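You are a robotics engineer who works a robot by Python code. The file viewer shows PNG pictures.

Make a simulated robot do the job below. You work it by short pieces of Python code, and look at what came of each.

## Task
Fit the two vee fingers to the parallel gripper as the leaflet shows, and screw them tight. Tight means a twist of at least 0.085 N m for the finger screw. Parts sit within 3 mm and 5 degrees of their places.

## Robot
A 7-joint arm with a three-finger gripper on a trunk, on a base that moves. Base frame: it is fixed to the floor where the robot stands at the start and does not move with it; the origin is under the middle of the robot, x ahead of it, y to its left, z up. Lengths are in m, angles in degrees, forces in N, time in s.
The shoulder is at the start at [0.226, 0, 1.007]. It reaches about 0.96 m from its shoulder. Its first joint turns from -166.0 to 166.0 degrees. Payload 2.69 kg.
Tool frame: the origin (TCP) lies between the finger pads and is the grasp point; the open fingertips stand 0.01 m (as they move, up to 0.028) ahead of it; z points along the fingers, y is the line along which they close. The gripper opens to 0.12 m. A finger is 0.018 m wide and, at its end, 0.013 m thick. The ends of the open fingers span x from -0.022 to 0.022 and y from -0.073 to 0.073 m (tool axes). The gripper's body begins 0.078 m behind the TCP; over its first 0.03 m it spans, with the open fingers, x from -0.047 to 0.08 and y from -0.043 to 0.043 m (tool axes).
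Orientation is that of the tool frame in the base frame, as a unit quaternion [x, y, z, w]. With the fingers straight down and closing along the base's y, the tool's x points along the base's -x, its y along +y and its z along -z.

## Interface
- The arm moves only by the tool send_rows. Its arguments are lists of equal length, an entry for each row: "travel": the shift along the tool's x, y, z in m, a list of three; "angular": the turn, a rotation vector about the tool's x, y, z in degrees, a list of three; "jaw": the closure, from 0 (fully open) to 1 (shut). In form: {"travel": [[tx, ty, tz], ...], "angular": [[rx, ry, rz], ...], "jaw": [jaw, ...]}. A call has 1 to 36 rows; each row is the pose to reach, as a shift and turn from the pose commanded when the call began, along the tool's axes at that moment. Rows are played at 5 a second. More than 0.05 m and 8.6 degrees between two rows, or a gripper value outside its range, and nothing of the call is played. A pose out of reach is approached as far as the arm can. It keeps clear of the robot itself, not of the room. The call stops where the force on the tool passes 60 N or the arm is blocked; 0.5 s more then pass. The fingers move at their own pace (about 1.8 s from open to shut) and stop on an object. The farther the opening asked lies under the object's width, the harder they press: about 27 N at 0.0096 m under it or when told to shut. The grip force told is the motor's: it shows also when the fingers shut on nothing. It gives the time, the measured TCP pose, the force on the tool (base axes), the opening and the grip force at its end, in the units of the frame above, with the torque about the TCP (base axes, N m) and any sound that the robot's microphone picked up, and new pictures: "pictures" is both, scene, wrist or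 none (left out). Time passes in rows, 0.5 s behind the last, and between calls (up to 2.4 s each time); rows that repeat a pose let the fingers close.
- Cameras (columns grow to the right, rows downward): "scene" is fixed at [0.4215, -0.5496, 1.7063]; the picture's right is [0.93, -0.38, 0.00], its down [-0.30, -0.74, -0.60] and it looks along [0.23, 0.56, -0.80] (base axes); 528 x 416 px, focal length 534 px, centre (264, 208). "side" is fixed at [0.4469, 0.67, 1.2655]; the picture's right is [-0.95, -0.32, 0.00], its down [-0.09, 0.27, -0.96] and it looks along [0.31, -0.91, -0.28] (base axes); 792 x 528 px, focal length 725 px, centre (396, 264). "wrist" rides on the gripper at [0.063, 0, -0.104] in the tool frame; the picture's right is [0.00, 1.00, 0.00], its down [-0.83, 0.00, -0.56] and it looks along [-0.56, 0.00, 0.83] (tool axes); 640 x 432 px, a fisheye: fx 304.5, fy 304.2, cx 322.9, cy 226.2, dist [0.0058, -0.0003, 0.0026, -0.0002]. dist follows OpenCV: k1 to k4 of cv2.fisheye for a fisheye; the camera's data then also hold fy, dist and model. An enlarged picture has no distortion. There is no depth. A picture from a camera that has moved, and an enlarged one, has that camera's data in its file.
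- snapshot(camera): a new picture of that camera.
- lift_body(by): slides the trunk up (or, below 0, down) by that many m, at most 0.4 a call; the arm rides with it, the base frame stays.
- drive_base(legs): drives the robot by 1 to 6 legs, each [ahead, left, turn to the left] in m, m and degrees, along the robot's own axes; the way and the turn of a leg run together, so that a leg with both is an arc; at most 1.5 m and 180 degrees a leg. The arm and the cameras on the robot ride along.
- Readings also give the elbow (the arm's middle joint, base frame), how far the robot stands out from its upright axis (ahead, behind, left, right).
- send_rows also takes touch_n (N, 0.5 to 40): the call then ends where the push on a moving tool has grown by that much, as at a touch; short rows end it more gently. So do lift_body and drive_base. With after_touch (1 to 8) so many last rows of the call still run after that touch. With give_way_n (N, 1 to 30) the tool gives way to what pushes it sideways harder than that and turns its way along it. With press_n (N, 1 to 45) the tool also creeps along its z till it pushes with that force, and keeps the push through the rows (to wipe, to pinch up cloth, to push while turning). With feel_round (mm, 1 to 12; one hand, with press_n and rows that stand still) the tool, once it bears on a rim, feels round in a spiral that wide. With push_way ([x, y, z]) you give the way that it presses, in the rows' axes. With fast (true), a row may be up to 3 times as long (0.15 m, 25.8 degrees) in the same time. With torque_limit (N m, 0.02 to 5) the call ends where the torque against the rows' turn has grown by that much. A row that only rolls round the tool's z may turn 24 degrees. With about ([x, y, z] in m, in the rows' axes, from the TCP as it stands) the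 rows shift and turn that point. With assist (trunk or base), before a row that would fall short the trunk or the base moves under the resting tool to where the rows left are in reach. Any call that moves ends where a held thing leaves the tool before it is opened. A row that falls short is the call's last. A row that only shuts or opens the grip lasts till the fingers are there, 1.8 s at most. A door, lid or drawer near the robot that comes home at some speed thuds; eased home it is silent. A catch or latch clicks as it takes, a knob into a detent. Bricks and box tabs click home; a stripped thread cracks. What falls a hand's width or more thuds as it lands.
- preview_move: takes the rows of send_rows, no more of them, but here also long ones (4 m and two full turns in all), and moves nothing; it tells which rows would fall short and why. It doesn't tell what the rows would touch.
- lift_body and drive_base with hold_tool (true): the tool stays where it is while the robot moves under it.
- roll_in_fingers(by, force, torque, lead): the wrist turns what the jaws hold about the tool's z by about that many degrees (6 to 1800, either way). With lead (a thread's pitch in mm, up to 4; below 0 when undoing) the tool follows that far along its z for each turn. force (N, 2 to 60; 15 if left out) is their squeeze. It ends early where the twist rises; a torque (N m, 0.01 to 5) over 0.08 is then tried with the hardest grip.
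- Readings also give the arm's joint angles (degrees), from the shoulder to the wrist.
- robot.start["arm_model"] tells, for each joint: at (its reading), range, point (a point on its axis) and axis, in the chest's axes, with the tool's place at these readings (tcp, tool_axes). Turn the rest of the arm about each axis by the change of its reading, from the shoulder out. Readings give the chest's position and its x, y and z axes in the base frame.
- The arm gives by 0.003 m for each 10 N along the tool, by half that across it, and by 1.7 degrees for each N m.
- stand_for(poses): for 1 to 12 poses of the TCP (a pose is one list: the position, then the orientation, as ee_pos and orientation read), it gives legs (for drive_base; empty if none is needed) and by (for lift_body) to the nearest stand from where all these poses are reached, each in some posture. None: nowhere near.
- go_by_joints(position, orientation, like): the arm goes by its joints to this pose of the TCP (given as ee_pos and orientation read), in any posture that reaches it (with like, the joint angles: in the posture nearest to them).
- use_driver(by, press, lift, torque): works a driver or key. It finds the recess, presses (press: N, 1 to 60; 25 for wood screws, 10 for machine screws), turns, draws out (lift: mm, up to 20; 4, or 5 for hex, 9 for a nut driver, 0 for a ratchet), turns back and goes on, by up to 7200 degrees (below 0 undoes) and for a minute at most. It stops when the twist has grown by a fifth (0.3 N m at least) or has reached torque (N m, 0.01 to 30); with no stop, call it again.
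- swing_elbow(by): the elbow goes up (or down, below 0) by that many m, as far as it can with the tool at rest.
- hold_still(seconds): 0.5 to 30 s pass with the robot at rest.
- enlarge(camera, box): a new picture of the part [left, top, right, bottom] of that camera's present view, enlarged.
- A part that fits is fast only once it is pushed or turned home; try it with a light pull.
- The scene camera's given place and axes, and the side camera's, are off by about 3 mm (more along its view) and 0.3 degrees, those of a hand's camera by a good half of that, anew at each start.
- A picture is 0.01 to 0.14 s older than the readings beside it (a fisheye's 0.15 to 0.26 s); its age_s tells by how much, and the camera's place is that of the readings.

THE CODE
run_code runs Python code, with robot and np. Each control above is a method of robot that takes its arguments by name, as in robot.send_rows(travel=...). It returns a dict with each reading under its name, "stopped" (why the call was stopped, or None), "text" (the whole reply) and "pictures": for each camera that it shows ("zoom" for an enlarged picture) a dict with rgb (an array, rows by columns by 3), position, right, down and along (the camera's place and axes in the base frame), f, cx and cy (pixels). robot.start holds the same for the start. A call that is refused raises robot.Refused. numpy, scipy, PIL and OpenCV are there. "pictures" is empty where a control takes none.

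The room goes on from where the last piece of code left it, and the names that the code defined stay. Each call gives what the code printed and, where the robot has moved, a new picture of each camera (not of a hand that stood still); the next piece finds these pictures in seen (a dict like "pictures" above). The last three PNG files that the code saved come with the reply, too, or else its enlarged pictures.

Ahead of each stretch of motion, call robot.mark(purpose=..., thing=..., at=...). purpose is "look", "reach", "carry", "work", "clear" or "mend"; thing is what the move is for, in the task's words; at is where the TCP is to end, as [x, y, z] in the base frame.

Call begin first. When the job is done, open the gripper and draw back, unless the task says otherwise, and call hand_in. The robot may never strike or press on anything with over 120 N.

Request:
begin()

```text
The code runs in /workdir/runs/start0.
time_s: 0.0
ee_pos: [0.4344, -0.2367, 0.9995]
orientation: [0.0, 1.0, 0.0, 0.0]
ft_force: [0.2, 0.8, 0.0]
moment: [0.02, 0.02, 0.0]
opening: 0.1201
grip_force: 0.0
joint angles: [-24.0, 113.3, 60.3, 126.1, 53.6, 97.8, 69.1]
elbow: [0.534, 0.1045, 1.1656]
trunk travel left (down, up): [-0.584, 0.029]
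robot x, y, heading: [0.0007, 0.0021, -0.3]
stands out: [0.61, 0.306, 0.306, 0.319]
chest position: [0.1257, -0.0009, 1.0078]
chest axes: [[1.0, 0.0, 0.0], [0.0, 1.0, 0.0], [0.0, 0.0, 1.0]]
at 0 s; pictures: scene, wrist, side
```

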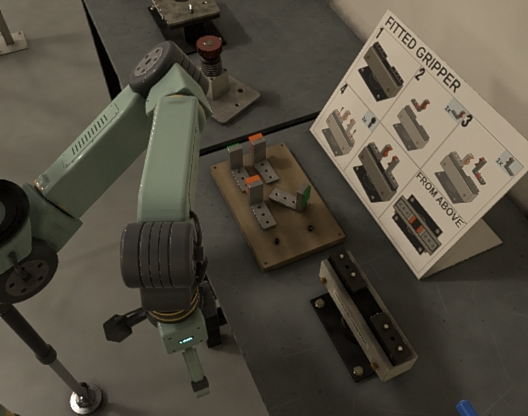

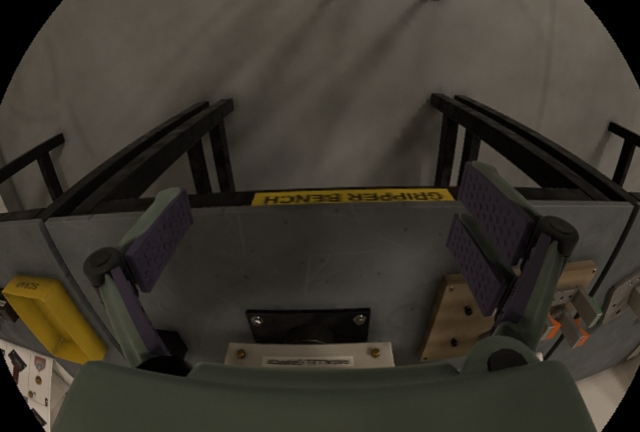

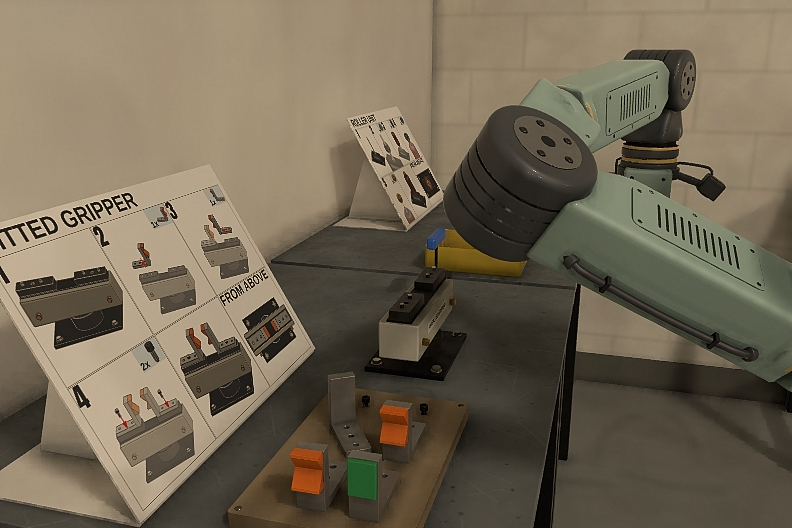

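```python
from PIL import Image
import cv2
print(robot.start.keys())
print(robot.start['arm_model'])
def save(p,name):
    Image.fromarray(np.asarray(p['rgb']).astype(np.uint8)).save(name)
r=robot.enlarge(camera='side',box=[0,160,330,528]); print(r.keys()); z=r['pictures']['zoom']; print({k:v for k,v in z.items() if k!='rgb'}, z['rgb'].shape); save(z,'a.png')
r=robot.enlarge(camera='scene',box=[300,0,528,290]); save(r['pictures']['zoom'],'b.png')
r=robot.enlarge(camera='side',box=[270,350,480,528]); save(r['pictures']['zoom'],'c.png')
```

```text
dict_keys(['stopped', 'text', 'time_s', 'ee_pos', 'orientation', 'ft_force', 'moment', 'opening', 'grip_force', 'joint angles', 'elbow', 'trunk travel left (down, up)', 'robot x, y, heading', 'stands out', 'chest position', 'chest axes', 'pictures', 'arm_model'])
{'at': [-24.0, 113.34, 60.27, 126.05, 53.58, 97.75, 69.13], 'range': [[-164.0, 164.0], [-66.0, 124.0], [-147.0, 147.0], [2.0, 147.0], [-164.0, 164.0], [-115.0, 115.0], [-172.0, 172.0]], 'point': [[0.1, 0.0, 0.1], [0.1, 0.0, 0.0], [0.1906, 0.0403, 0.0428], [0.4081, 0.1036, 0.1587], [0.3949, -0.0105, 0.195], [0.3085, -0.2371, 0.228], [0.3085, -0.2371, 0.158]], 'axis': [[0.0, 0.0, -1.0], [0.4067, -0.9136, 0.0], [0.8388, 0.3734, 0.3962], [0.516, -0.3131, -0.7973], [-0.3532, -0.9258, 0.135], [0.9343, -0.3565, -0.0001], [-0.0001, 0.0, -1.0]], 'slides': [False, False, False, False, False, False, False], 'tcp': [0.3085, -0.2371, -0.0074], 'tool_axes': [[-1.0, 0.0002, 0.0001], [0.0002, 1.0, 0.0], [-0.0001, 0.0, -1.0]]}
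dict_keys(['stopped', 'text', '1.43 times; it has an f, cx and cy of its own', 'pictures'])
{'position': array([0.4469, 0.67  , 1.2655]), 'right': array([-0.9479, -0.3185,  0.    ]), 'down': array([-0.0894,  0.2661, -0.9598]), 'along': array([ 0.3057, -0.9098, -0.2807]), 'f': 1040.7, 'cx': 568.2, 'cy': 149.2, 'age_s': 0.053} (528, 792, 3)
at 0 s; pictures: a.png, b.png, c.png
```

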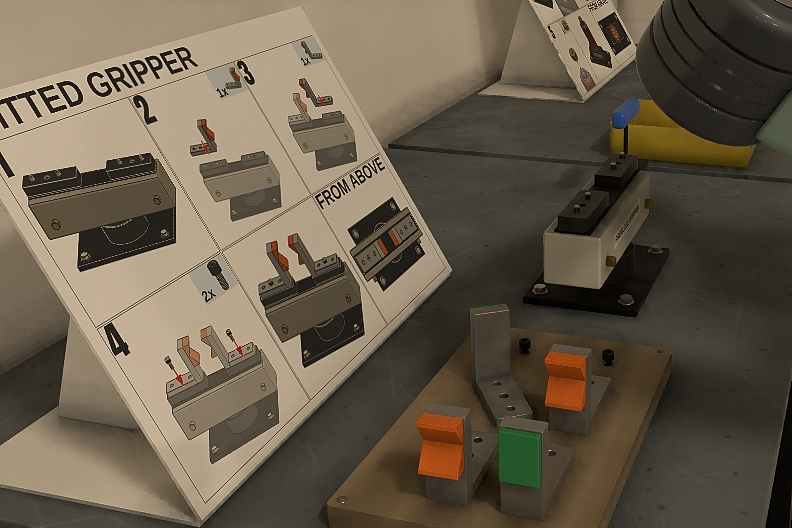

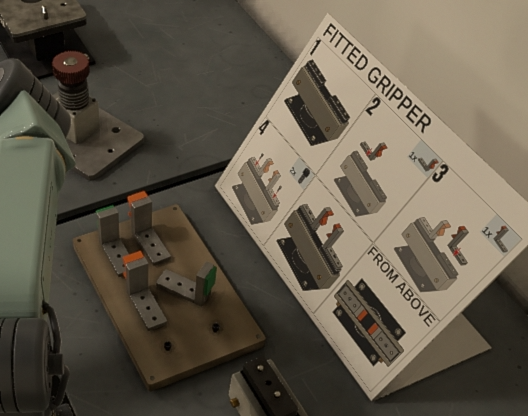

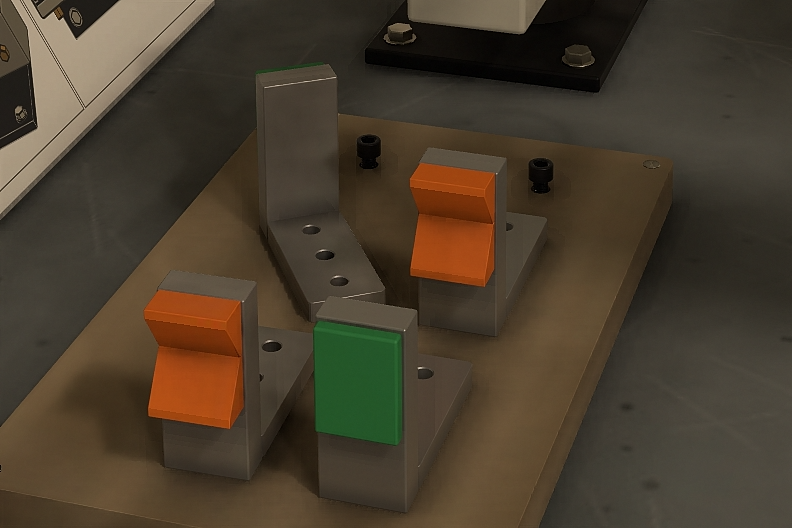

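```python
def zoom(cam,box,name=None):
    r=robot.enlarge(camera=cam,box=box); z=r['pictures']['zoom']
    if name: save(z,name)
    return z
zoom('side',[90,190,250,320],'a.png')
zoom('side',[90,330,230,490],'b.png')
zoom('side',[170,285,320,425],'c.png')
```

```text
at 0 s; pictures: a.png, b.png, c.png
```

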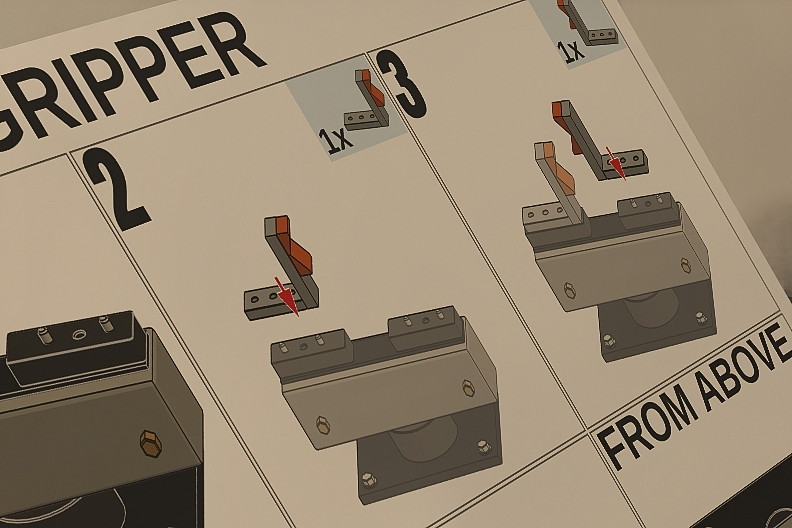

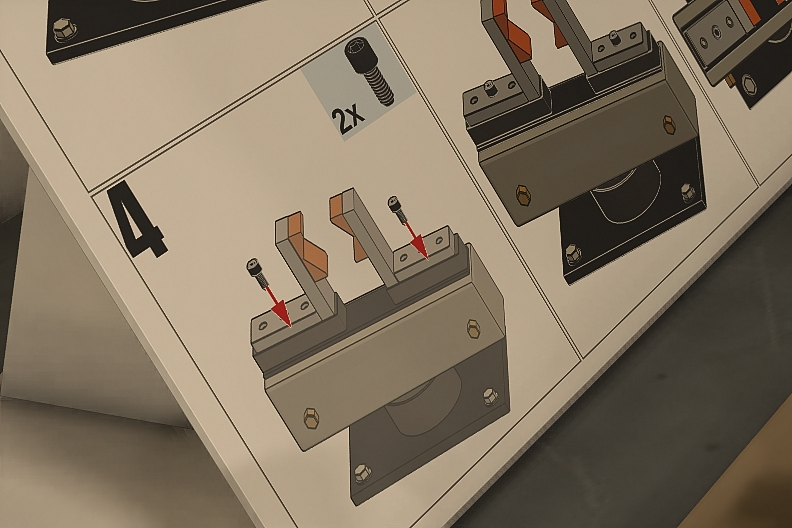

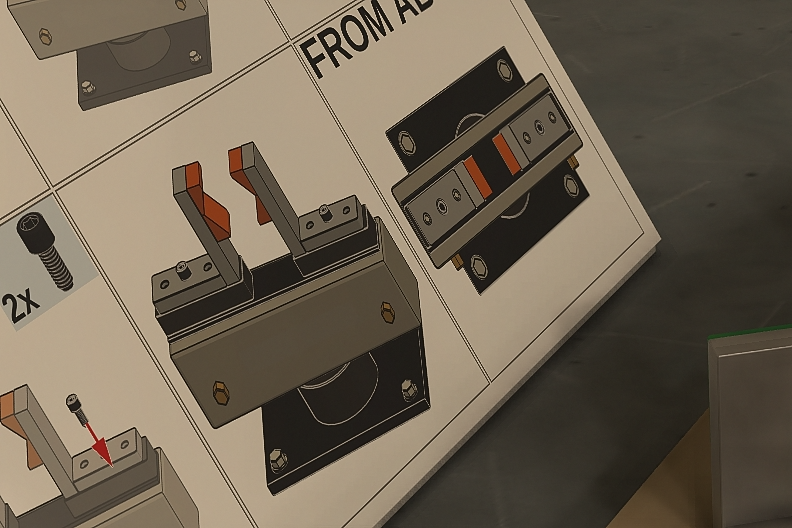

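```python
zs_body=zoom('side',[350,250,490,385],'a.png')
zc_body=zoom('scene',[295,240,435,390],'b.png')
zc_tray=zoom('scene',[200,125,350,275],'c.png')
```

```text
at 0 s; pictures: a.png, b.png, c.png
```

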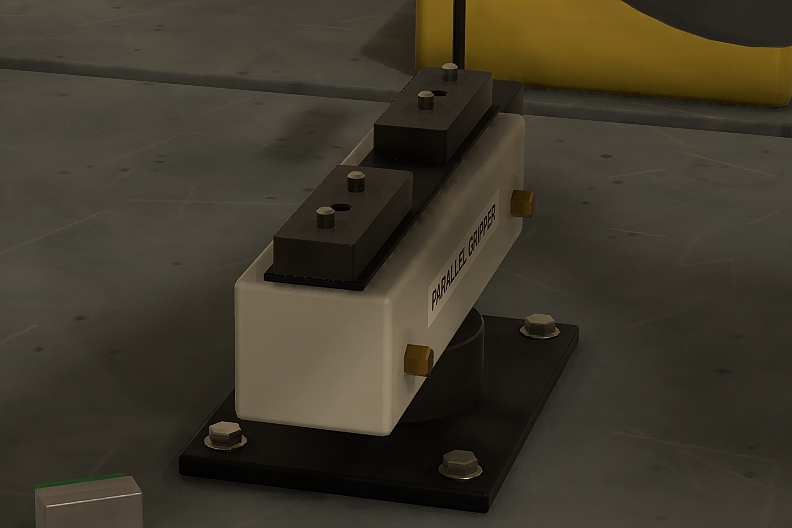

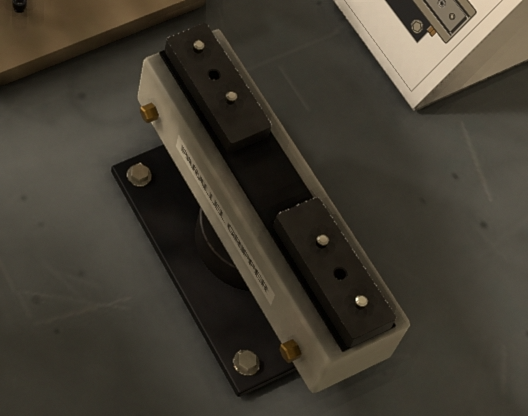

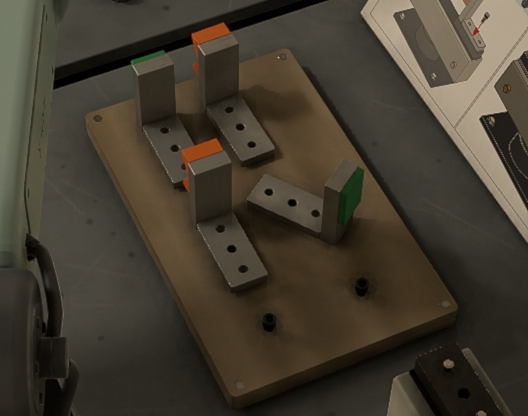

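```python
zs_key=zoom('side',[390,205,522,293],'a.png')
zc_key=zoom('scene',[420,350,528,416],'b.png')
zs_scr=zoom('side',[330,370,462,458],'c.png')
```

```text
at 0 s; pictures: a.png, b.png, c.png
```

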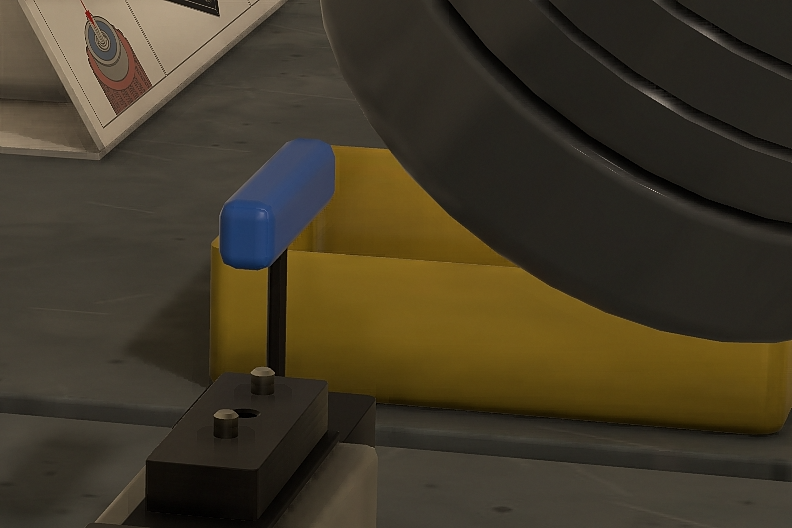

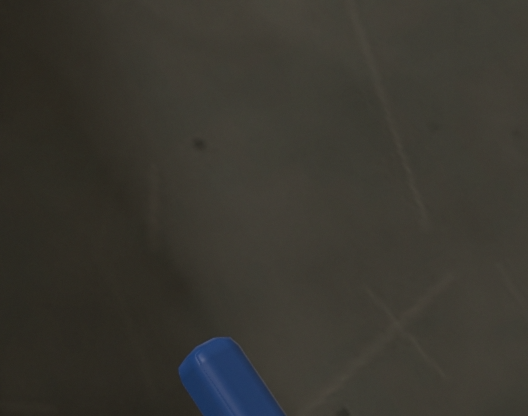

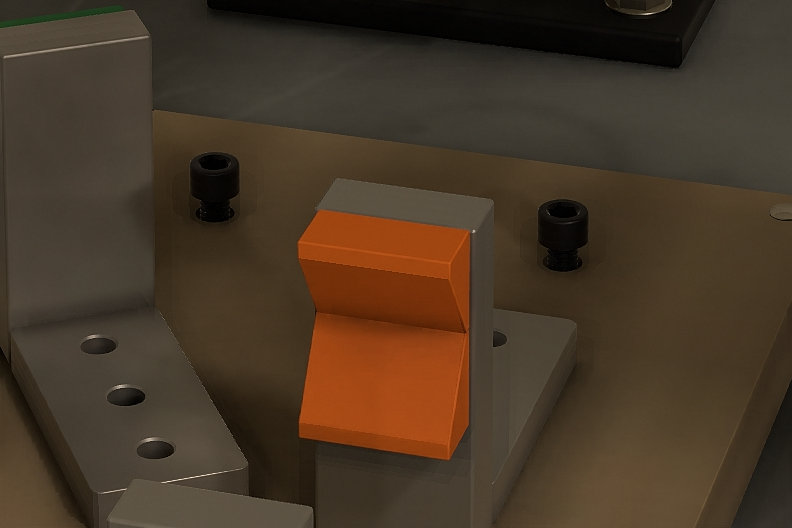

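```python
import pickle
Z={}
def zz(name,cam,cx,cy,k=6,show=None):
    W,H={'side':(792,528),'scene':(528,416),'wrist':(640,432)}[cam]
    w,h=W/k,H/k
    l=min(max(0,cx-w/2),W-w); t=min(max(0,cy-h/2),H-h)
    z=zoom(cam,[l,t,l+w,t+h]); Z[name]=z
    if show: save(z,show)
    return z
def ray(z,u,v):
    d=np.array(z['along'])+np.array(z['right'])*(u-z['cx'])/z['f']+np.array(z['down'])*(v-z['cy'])/z.get('fy',z['f'])
    return np.array(z['position'],float), d/np.linalg.norm(d)
def proj(z,P):
    d=np.asarray(P,float)-np.array(z['position'])
    return np.stack([z['cx']+z['f']*(d@z['right'])/(d@z['along']), z['cy']+z['f']*(d@z['down'])/(d@z['along'])],-1)
def tri(*obs):
    A=np.zeros((3,3));b=np.zeros(3);R=[]
    for z,u,v in obs:
        o,d=ray(z,u,v);M=np.eye(3)-np.outer(d,d);A+=M;b+=M@o;R.append((o,M))
    P=np.linalg.solve(A,b)
    return P,[round(float(np.linalg.norm(M@(P-o)))*1000,2) for o,M in R]
def onz(z,u,v,h):
    o,d=ray(z,u,v); return o+d*(h-o[2])/d[2]
np.set_printoptions(precision=4,suppress=True,linewidth=150)
def big(z,name,s=2,box=None):
    im=Image.fromarray(np.asarray(z['rgb']).astype(np.uint8))
    if box: im=im.crop(box)
    im=im.resize((int(im.width*s),int(im.height*s)),Image.BICUBIC); im.save(name)
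zz('sc_j1','scene',348,275,show='a.png')
zz('sc_j2','scene',387,338,show='b.png')
zz('sd_j','side',418,297,show='c.png')
print(Z['sc_j1']['f'],Z['sd_j']['f'])
```

```text
3198.0 4352.0
at 0 s; pictures: a.png, b.png, c.png
```

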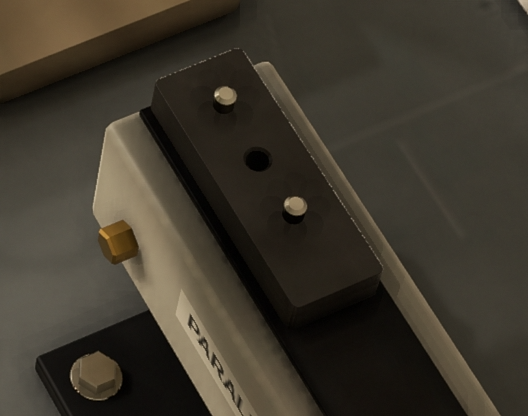

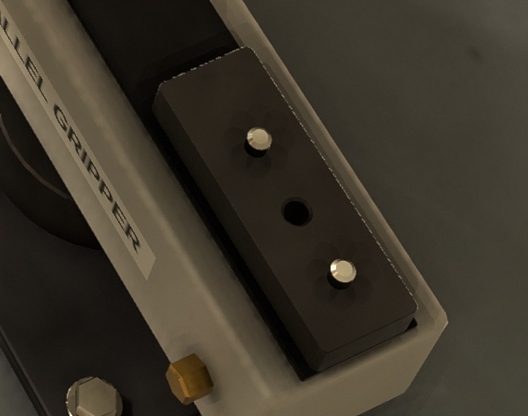

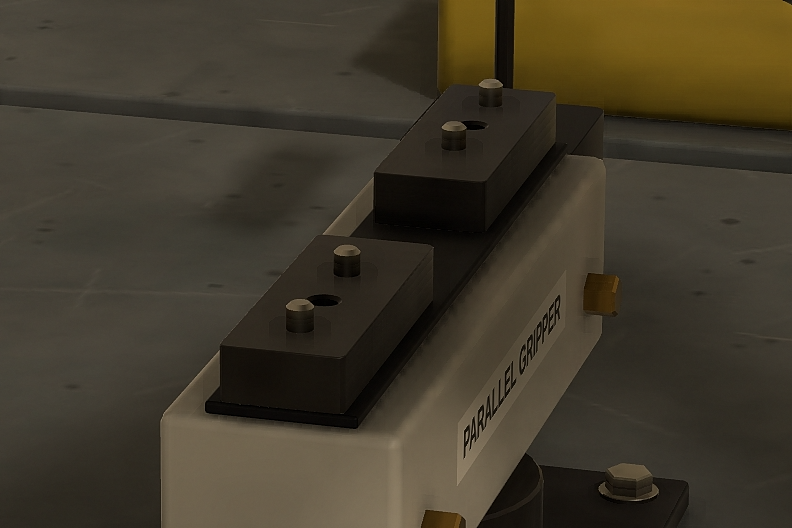

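```python
S,A,B=Z['sd_j'],Z['sc_j1'],Z['sc_j2']
for n,o in dict(p1o=[(A,225,95.5),(S,299.5,303)],h1=[(A,258,158.5),(S,323.5,300.5)],p1i=[(A,295,205.5),(S,346.5,248.5)],
   p2i=[(B,259,138.5),(S,454,124.5)],h2=[(B,296.5,211.5),(S,473,125)],p2o=[(B,343,270.5),(S,490.5,82.5)]).items():
    print(n,*tri(*o))
zz('sc_fA','scene',262,205,show='a.png')
zz('sc_fB','scene',258,157,show='b.png')
zz('sd_fB','side',330,475,show='c.png')
zz('sd_fA','side',396,425)
```

```text
p1o [ 0.7185 -0.1648  0.9556] [0.93, 0.93]
h1 [ 0.7194 -0.1835  0.95  ] [0.61, 0.61]
p1i [ 0.72   -0.2029  0.9555] [0.94, 0.94]
p2i [ 0.7238 -0.3014  0.9552] [0.92, 0.92]
h2 [ 0.7245 -0.3203  0.9496] [0.7, 0.7]
p2o [ 0.7253 -0.3395  0.955 ] [0.93, 0.93]
at 0 s; pictures: a.png, b.png, c.png
```

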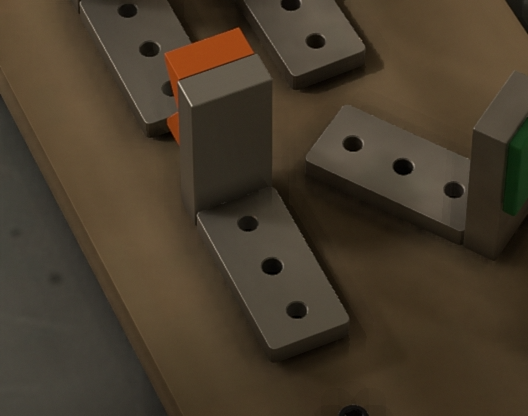

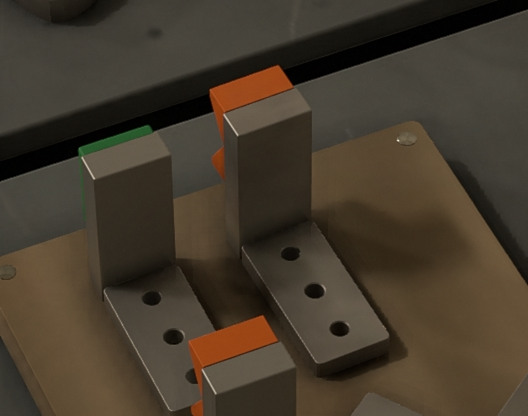

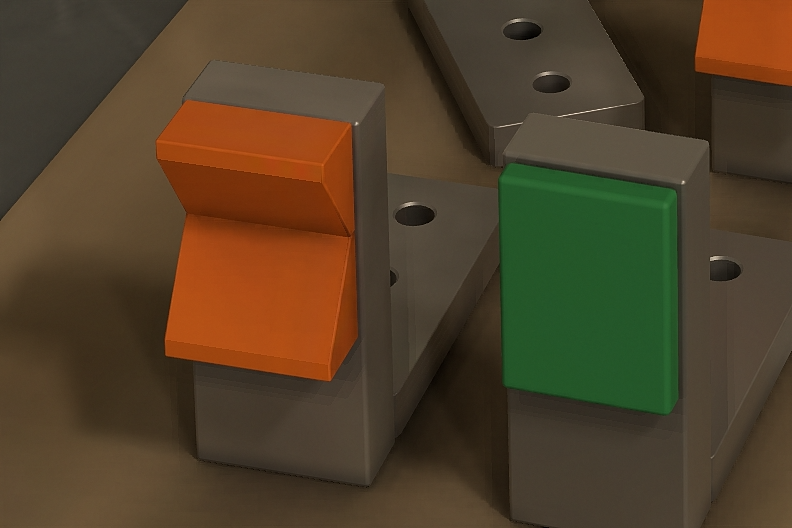

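```python
big(Z['sd_fA'],'a.png',1.5)
big(Z['sc_fA'],'b.png',2)
big(Z['sc_fB'],'c.png',2)
```

```text
at 0 s; pictures: a.png, b.png, c.png
```

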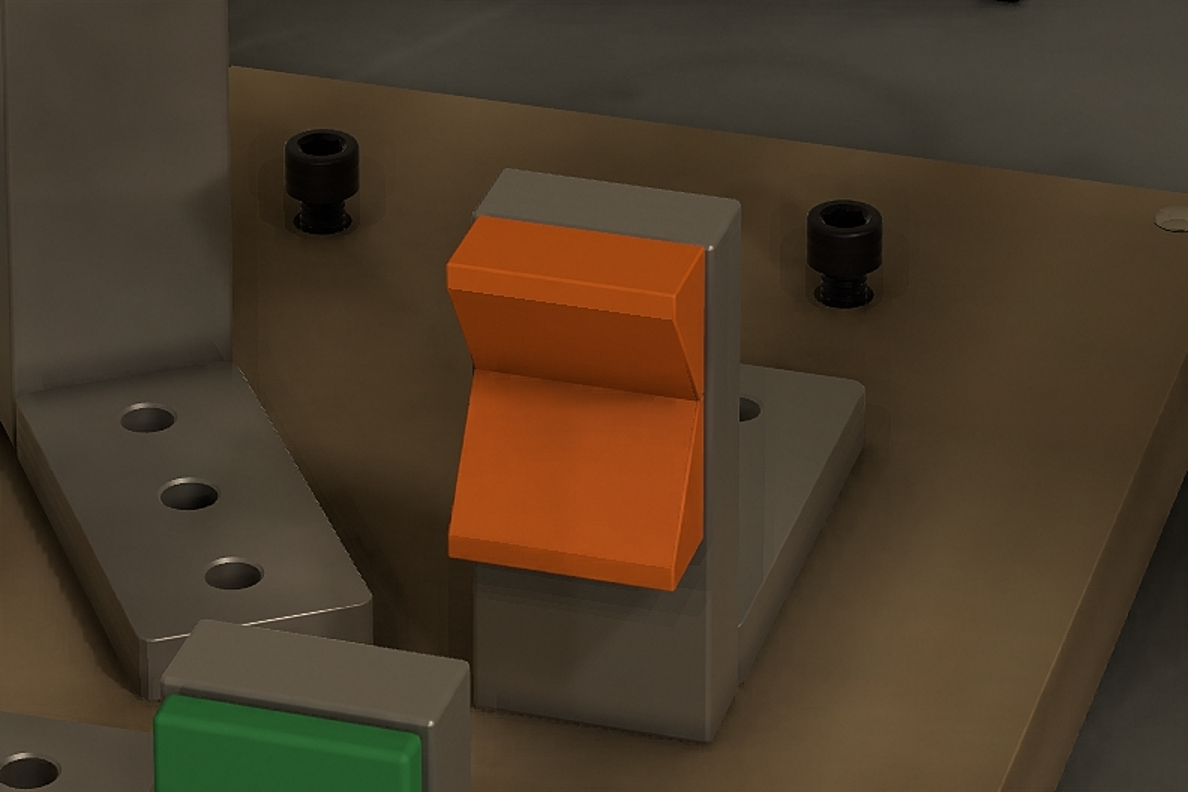

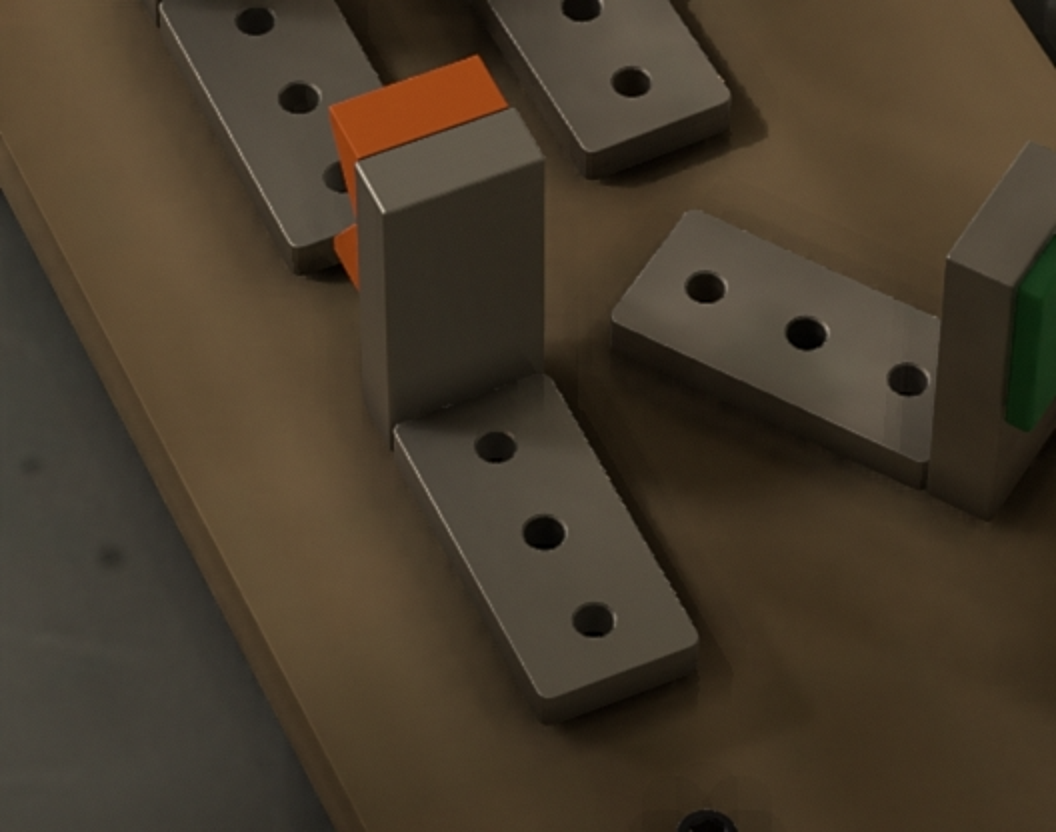

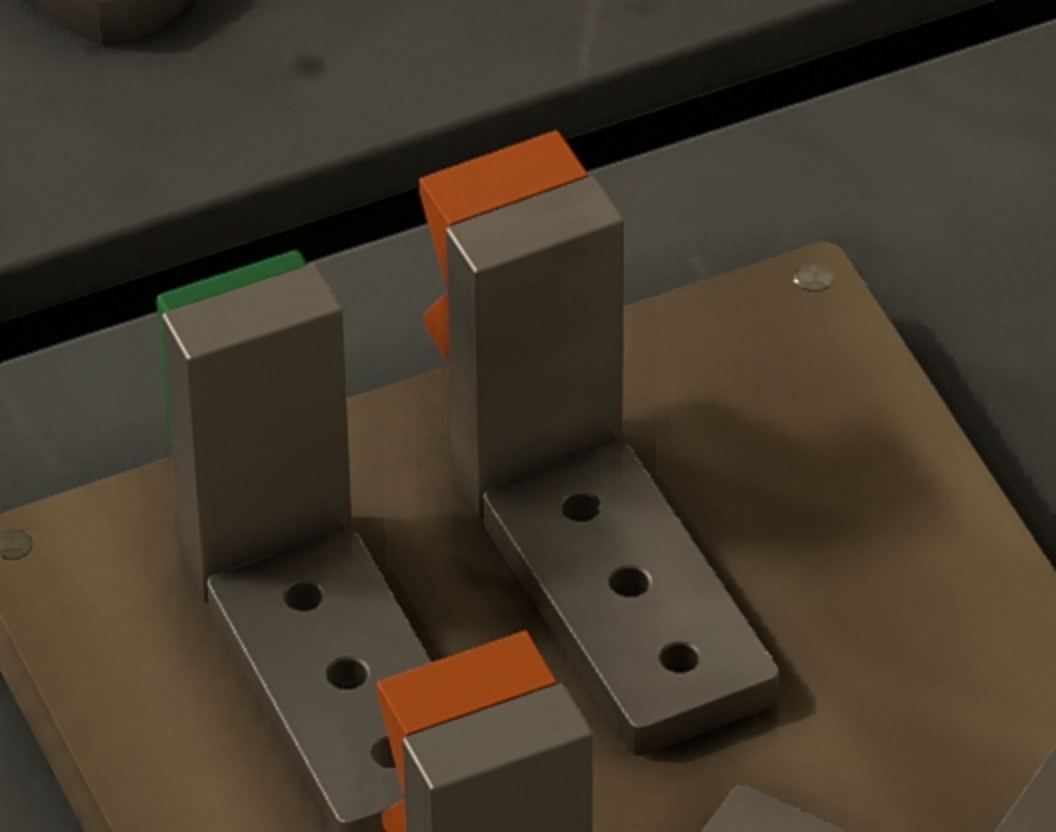

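```python
SA,CA,SB,CB=Z['sd_fA'],Z['sc_fA'],Z['sd_fB'],Z['sc_fB']
def T(n,*o):
    P,e=tri(*o); print(n,P,e); return P
print('A')
T('back+x',(SA,505/1.5,168/1.5),(CA,545/2,159/2))
T('back-x',(SA,741/1.5,201/1.5),(CA,385/2,213/2))
T('front-x',(SA,712/1.5,249/1.5),(CA,356/2,162/2))
T('front+x',(SA,473/1.5,213/1.5),(CA,513/2,109/2))
T('or+x',(SA,447/1.5,264/1.5),(CA,477/2,55/2))
T('or-x',(SA,676/1.5,296/1.5),(CA,330/2,107/2))
T('foot end -x',(SA,866/1.5,381/1.5),(CA,541/2,703/2))
print('green holes')
T('g1',(SA,148/1.5,417/1.5),(CA,908/2,379/2))
T('g2',(SA,189/1.5,494/1.5),(CA,807/2,333/2))
T('g3',(SA,234/1.5,574/1.5),(CA,706/2,287/2))
print('B')
T('back+x',(SB,210,60),(CB,624/2,220/2))
T('back-x',(SB,386,84),(CB,478/2,272/2))
T('front-x',(SB,358,124),(CB,447/2,227/2))
T('or+x',(SB,157,143),(CB,557/2,130/2))
T('or-x',(SB,324,164),(CB,419/2,180/2))
T('hole3',(SB,414.5,214),(CB,679/2,657/2))
print('G')
T('back+x',(SB,529,113),(CB,342/2,308/2))
T('back-x',(SB,711,142),(CB,190/2,361/2))
zz('sc_scr','scene',290,232,show='a.png'); big(Z['sc_scr'],'a.png',2)
```

```text
A
back+x [0.6659 0.0476 0.9306] [0.64, 0.64]
back-x [0.6385 0.0469 0.9306] [0.66, 0.66]
front-x [0.6382 0.0584 0.9305] [0.72, 0.72]
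front+x [0.6653 0.0591 0.9306] [0.89, 0.89]
or+x [0.664  0.0715 0.9309] [0.76, 0.76]
or-x [0.6384 0.0703 0.9308] [0.75, 0.75]
foot end -x [ 0.6406 -0.0137  0.8765] [1.29, 1.29]
green holes
g1 [0.72   0.0229 0.877 ] [0.67, 0.67]
g2 [0.7086 0.038  0.8769] [0.69, 0.69]
g3 [0.697  0.0532 0.877 ] [0.66, 0.66]
B
back+x [0.713  0.1492 0.931 ] [0.53, 0.53]
back-x [0.6856 0.1471 0.9311] [0.29, 0.29]
front-x [0.6847 0.1588 0.9311] [0.43, 0.43]
or+x [0.7102 0.1728 0.9312] [0.26, 0.26]
or-x [0.6845 0.1707 0.9314] [0.63, 0.63]
hole3 [0.7027 0.099  0.8773] [0.76, 0.76]
G
back+x [0.662  0.1482 0.9311] [0.69, 0.69]
back-x [0.6345 0.1467 0.9309] [0.58, 0.58]
at 0 s; pictures: a.png
```

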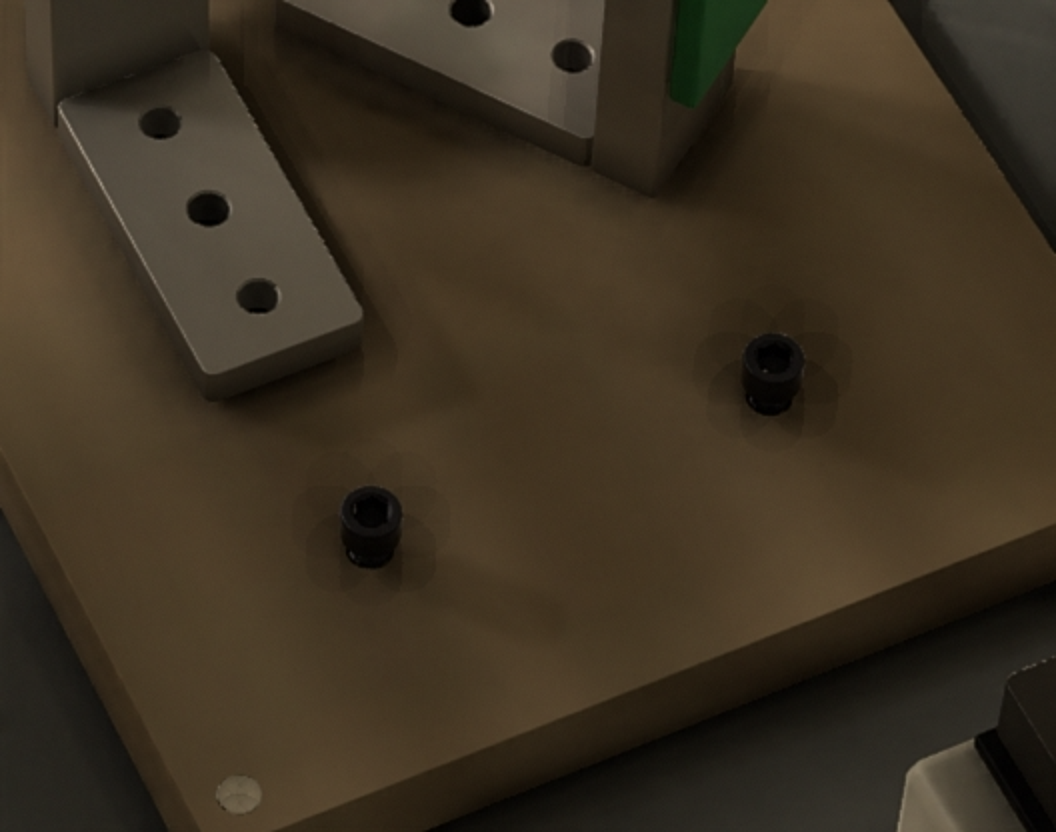

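```python
CS=Z['sc_scr']
T('scr1 top',(SA,845/1.5,215/1.5),(CS,371.5/2,512/2))
T('scr2 top',(SA,322/1.5,144.5/1.5),(CS,773.5/2,358/2))
T('tray screw corner',(SA,1176/1.5,219/1.5),(CS,238.5/2,795/2))
for n,z,pts in (('A',CA,[(495,447),(544,532),(594,620)]),('B',CB,[(580,507),(629,581),(679,657)])):
    print(n,[onz(z,u/2,v/2,0.877) for u,v in pts])
print('A corners',[onz(CA,u/2,v/2,0.877) for u,v in [(393,427),(547,372),(700,642),(541,703)]])
print('B corners',[onz(CB,u/2,v/2,0.877) for u,v in [(483,495),(627,443),(780,676),(636,730)]])
print('jaw1',[onz(A,u,v,0.950) for u,v in [(153,80),(240,47),(384,273),(294,309)]])
print('jaw2',[onz(B,u,v,0.9496) for u,v in [(157,83),(249,44),(419,310),(325,354)]])
# screw dims from side
for n,(u,v) in dict(hole1=(844,294),hole2=(322,222)).items():
    o,d=ray(SA,u/1.5,v/1.5); print(n,[onz(SA,u/1.5,v/1.5,h) for h in (0.867,0.869,0.871)])
print('scale mm/px at screw', 0.82/SA['f']/1.5*1000)
# key
T('key end',(zs_key,247,203),(zc_key,207,348))
print(zs_key['f'],zc_key['f'])
zw=zoom('wrist',[60,280,240,400],'a.png')
zw2=zoom('wrist',[200,270,440,410],'b.png')
```

```text
scr1 top [ 0.6539 -0.0487  0.8795] [1.02, 1.02]
scr2 top [ 0.7239 -0.046   0.8794] [0.79, 0.79]
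tray screw corner [ 0.6184 -0.0819  0.8684] [1.42, 1.42]
A [array([0.6514, 0.0353, 0.877 ]), array([0.6523, 0.0164, 0.877 ]), array([ 0.6531, -0.0028,  0.877 ])]
B [array([0.6993, 0.1368, 0.877 ]), array([0.7007, 0.1179, 0.877 ]), array([0.702 , 0.0988, 0.877 ])]
A corners [array([0.6376, 0.0454, 0.877 ]), array([0.6651, 0.0464, 0.877 ]), array([ 0.667 , -0.0131,  0.877 ]), array([ 0.6392, -0.0145,  0.877 ])]
B corners [array([0.6848, 0.1457, 0.877 ]), array([0.7126, 0.1475, 0.877 ]), array([0.7162, 0.0884, 0.877 ]), array([0.6891, 0.0867, 0.877 ])]
jaw1 [array([ 0.7035, -0.1501,  0.95  ]), array([ 0.731 , -0.1496,  0.95  ]), array([ 0.7334, -0.228 ,  0.95  ]), array([ 0.7061, -0.2284,  0.95  ])]
jaw2 [array([ 0.7086, -0.2765,  0.9496]), array([ 0.736 , -0.2758,  0.9496]), array([ 0.7385, -0.3541,  0.9496]), array([ 0.7114, -0.355 ,  0.9496])]
hole1 [array([ 0.6558, -0.0517,  0.867 ]), array([ 0.6547, -0.0481,  0.869 ]), array([ 0.6537, -0.0445,  0.871 ])]
hole2 [array([ 0.7259, -0.0489,  0.867 ]), array([ 0.7245, -0.0453,  0.869 ]), array([ 0.7231, -0.0417,  0.871 ])]
scale mm/px at screw 0.1256127450980392
key end [ 0.7581 -0.4417  0.9705] [1.62, 1.62]
4352.0 2608.3
at 0 s; pictures: a.png, b.png
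```

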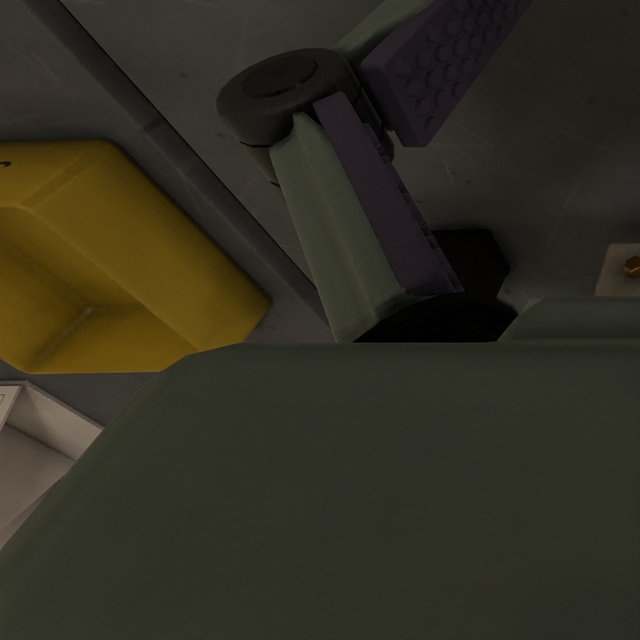

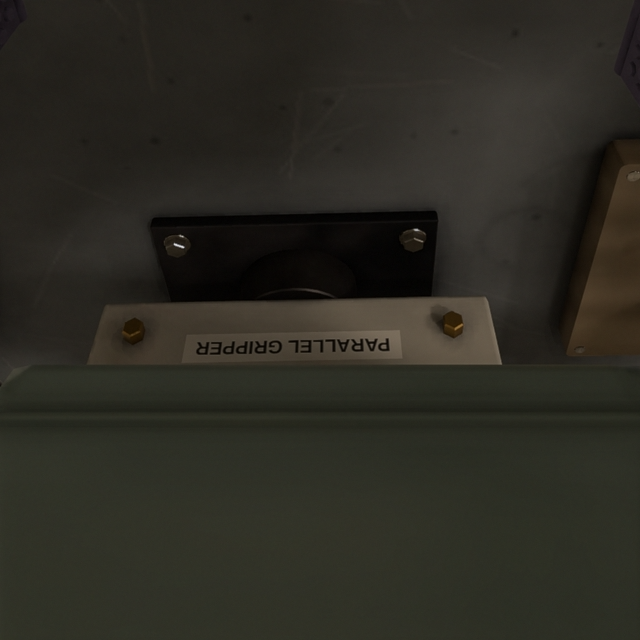

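```python
zg=zoom('scene',[130,300,260,402],'a.png'); big(zg,'a.png',2)
zw=zoom('wrist',[420,140,620,380],'b.png')
zw2=zoom('wrist',[50,160,250,380],'c.png')
print({k:v for k,v in zw.items() if k!='rgb'})
print({k:v for k,v in robot.start['pictures']['wrist'].items() if k!='rgb'})
```

```text
{'position': array([ 0.3711, -0.2376,  1.1044]), 'right': array([-0.0058,  1.    ,  0.0006]), 'down': array([0.8321, 0.0045, 0.5546]), 'along': array([ 0.5546,  0.0037, -0.8321]), 'f': 470.3, 'cx': -156.1, 'cy': 217.5, 'age_s': 0.224}
{'position': array([ 0.3711, -0.2376,  1.1044]), 'right': array([-0.0058,  1.    ,  0.0006]), 'down': array([0.8321, 0.0045, 0.5546]), 'along': array([ 0.5546,  0.0037, -0.8321]), 'f': 304.5, 'cx': 322.9, 'cy': 226.2, 'fy': 304.2, 'dist': array([ 0.0058, -0.0003,  0.0026, -0.0002]), 'model': 'fisheye', 'age_s': 0.224}
at 0 s; pictures: a.png, b.png, c.png
```

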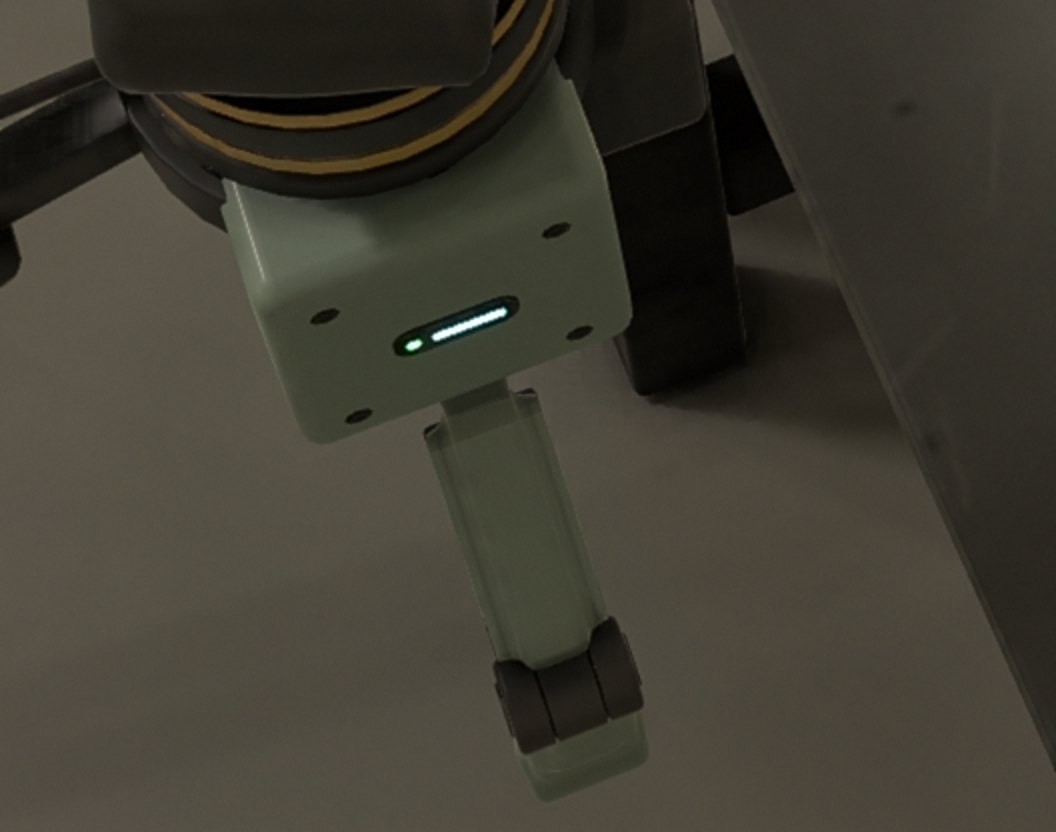

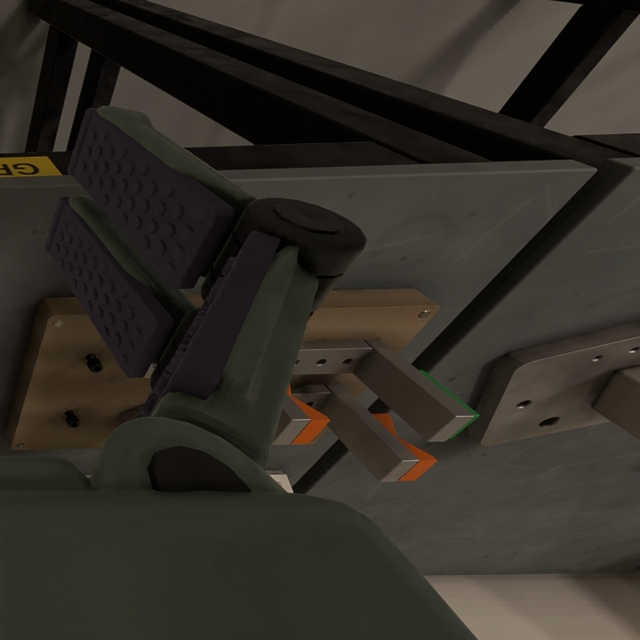

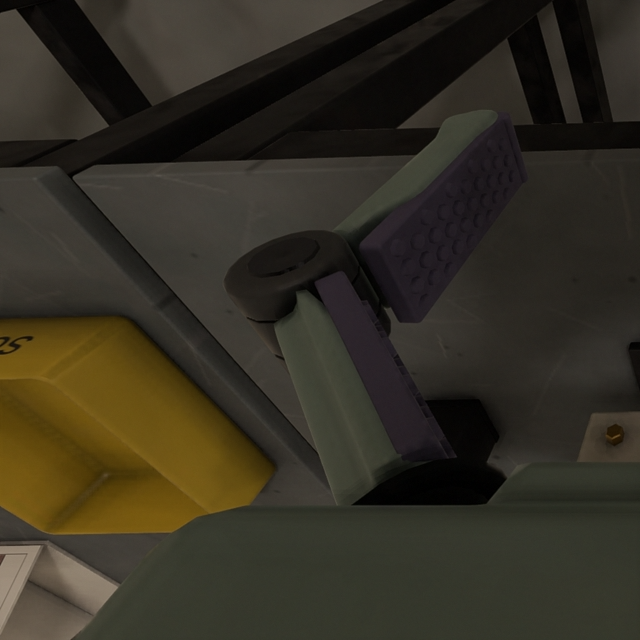

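```python
from scipy.spatial.transform import Rotation as Rot, Slerp
last=robot.start
def pose(r=None):
    r=r or last
    return np.array(r['ee_pos'],float), Rot.from_quat(r['orientation'])
def onplane(z,u,v,p0,n):
    o,d=ray(z,u,v); return o+d*((np.asarray(p0)-o)@n)/(d@n)
p,R=pose()
def tl(P): return R.inv().apply(P-p)
yv=R.apply([0,1,0])
print('pair near',[tl(onplane(zw,u,v,p+0.06*yv,yv)) for u,v in [(86,108),(68,170),(176,288),(215,205)]])
print('pair far',[tl(onplane(zw,u,v,p+0.06*yv,yv)) for u,v in [(61,198),(46,248),(128,376),(160,315)]])
print('single',[tl(onplane(zw2,u,v,p-0.06*yv,yv)) for u,v in [(510,113),(527,180),(418,322),(385,250)]])
am=robot.start['arm_model']
def fk(q,chest):
    Rm=Rot.identity(); t=np.zeros(3); pts=[]
    for i in range(7):
        a=np.array(am['axis'][i]); c=np.array(am['point'][i])
        pts.append(Rm.apply(c)+t+chest)
        Ri=Rot.from_rotvec(a/np.linalg.norm(a)*np.radians(q[i]-am['at'][i]))
        t=Rm.apply(c-Ri.apply(c))+t; Rm=Rm*Ri
    return Rm.apply(am['tcp'])+t+chest, Rm*Rot.from_matrix(np.array(am['tool_axes']).T), np.array(pts)
print(fk(last['joint angles'],np.array(last['chest position'])))
def Rdown(yaw):  # yaw 0: tool y = base +y
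    return Rot.from_euler('z',yaw,degrees=True)*Rot.from_quat([0,1,0,0])
for P in [(0.652,0.059,0.93),(0.70,0.16,0.93),(0.72,-0.225,1.0),(0.724,-0.32,1.08),(0.76,-0.48,0.97),(0.76,-0.48,1.08)]:
    for yaw in (0,180):
        print(P,yaw,robot.stand_for(poses=[list(P)+list(Rdown(yaw).as_quat())])['text'])
```

```text
pair near [array([0.0212, 0.06  , 0.0082]), array([0.0039, 0.06  , 0.0078]), array([ 0.0054,  0.06  , -0.0407]), array([ 0.0227,  0.06  , -0.0399])]
pair far [array([-0.0044,  0.06  ,  0.007 ]), array([-0.0218,  0.06  ,  0.0069]), array([-0.0198,  0.06  , -0.0404]), array([-0.0018,  0.06  , -0.0404])]
single [array([ 0.0084, -0.06  ,  0.0065]), array([-0.009 , -0.06  ,  0.0054]), array([-0.0067, -0.06  , -0.0416]), array([ 0.0085, -0.06  , -0.041 ])]
(array([ 0.4342, -0.2376,  1.    ]), Rotation.from_matrix(array([[-1.    ,  0.0001, -0.    ],
                            [ 0.0001,  1.    ,  0.0013],
                            [ 0.    ,  0.0013, -1.    ]])), array([[ 0.2257, -0.0009,  1.1078],
       [ 0.2257, -0.0009,  1.0078],
       [ 0.3163,  0.0394,  1.0505],
       [ 0.5339,  0.1027,  1.1663],
       [ 0.5207, -0.0114,  1.2025],
       [ 0.4342, -0.238 ,  1.2354],
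       [ 0.4342, -0.2379,  1.1654]]))
(0.652, 0.059, 0.93) 0 legs: []
by: 0.0
(0.652, 0.059, 0.93) 180 legs: []
by: 0.0
(0.7, 0.16, 0.93) 0 legs: []
by: 0.0
(0.7, 0.16, 0.93) 180 legs: []
by: 0.0
(0.72, -0.225, 1.0) 0 legs: [[0.075, 0.0, 0.0]]
by: 0.0
(0.72, -0.225, 1.0) 180 legs: [[0.075, 0.0, 0.0]]
by: 0.0
(0.724, -0.32, 1.08) 0 legs: [[0.075, -0.075, 0.0]]
by: 0.0
(0.724, -0.32, 1.08) 180 legs: [[0.075, -0.075, 0.0]]
by: 0.0
(0.76, -0.48, 0.97) 0 legs: [[0.15, -0.15, 0.0]]
by: 0.0
(0.76, -0.48, 0.97) 180 legs: [[0.15, -0.15, 0.0]]
by: 0.0
(0.76, -0.48, 1.08) 0 legs: [[0.225, -0.15, 0.0]]
by: 0.0
(0.76, -0.48, 1.08) 180 legs: [[0.225, -0.15, 0.0]]
by: 0.0
at 0 s; pictures: scene, wrist, side
```

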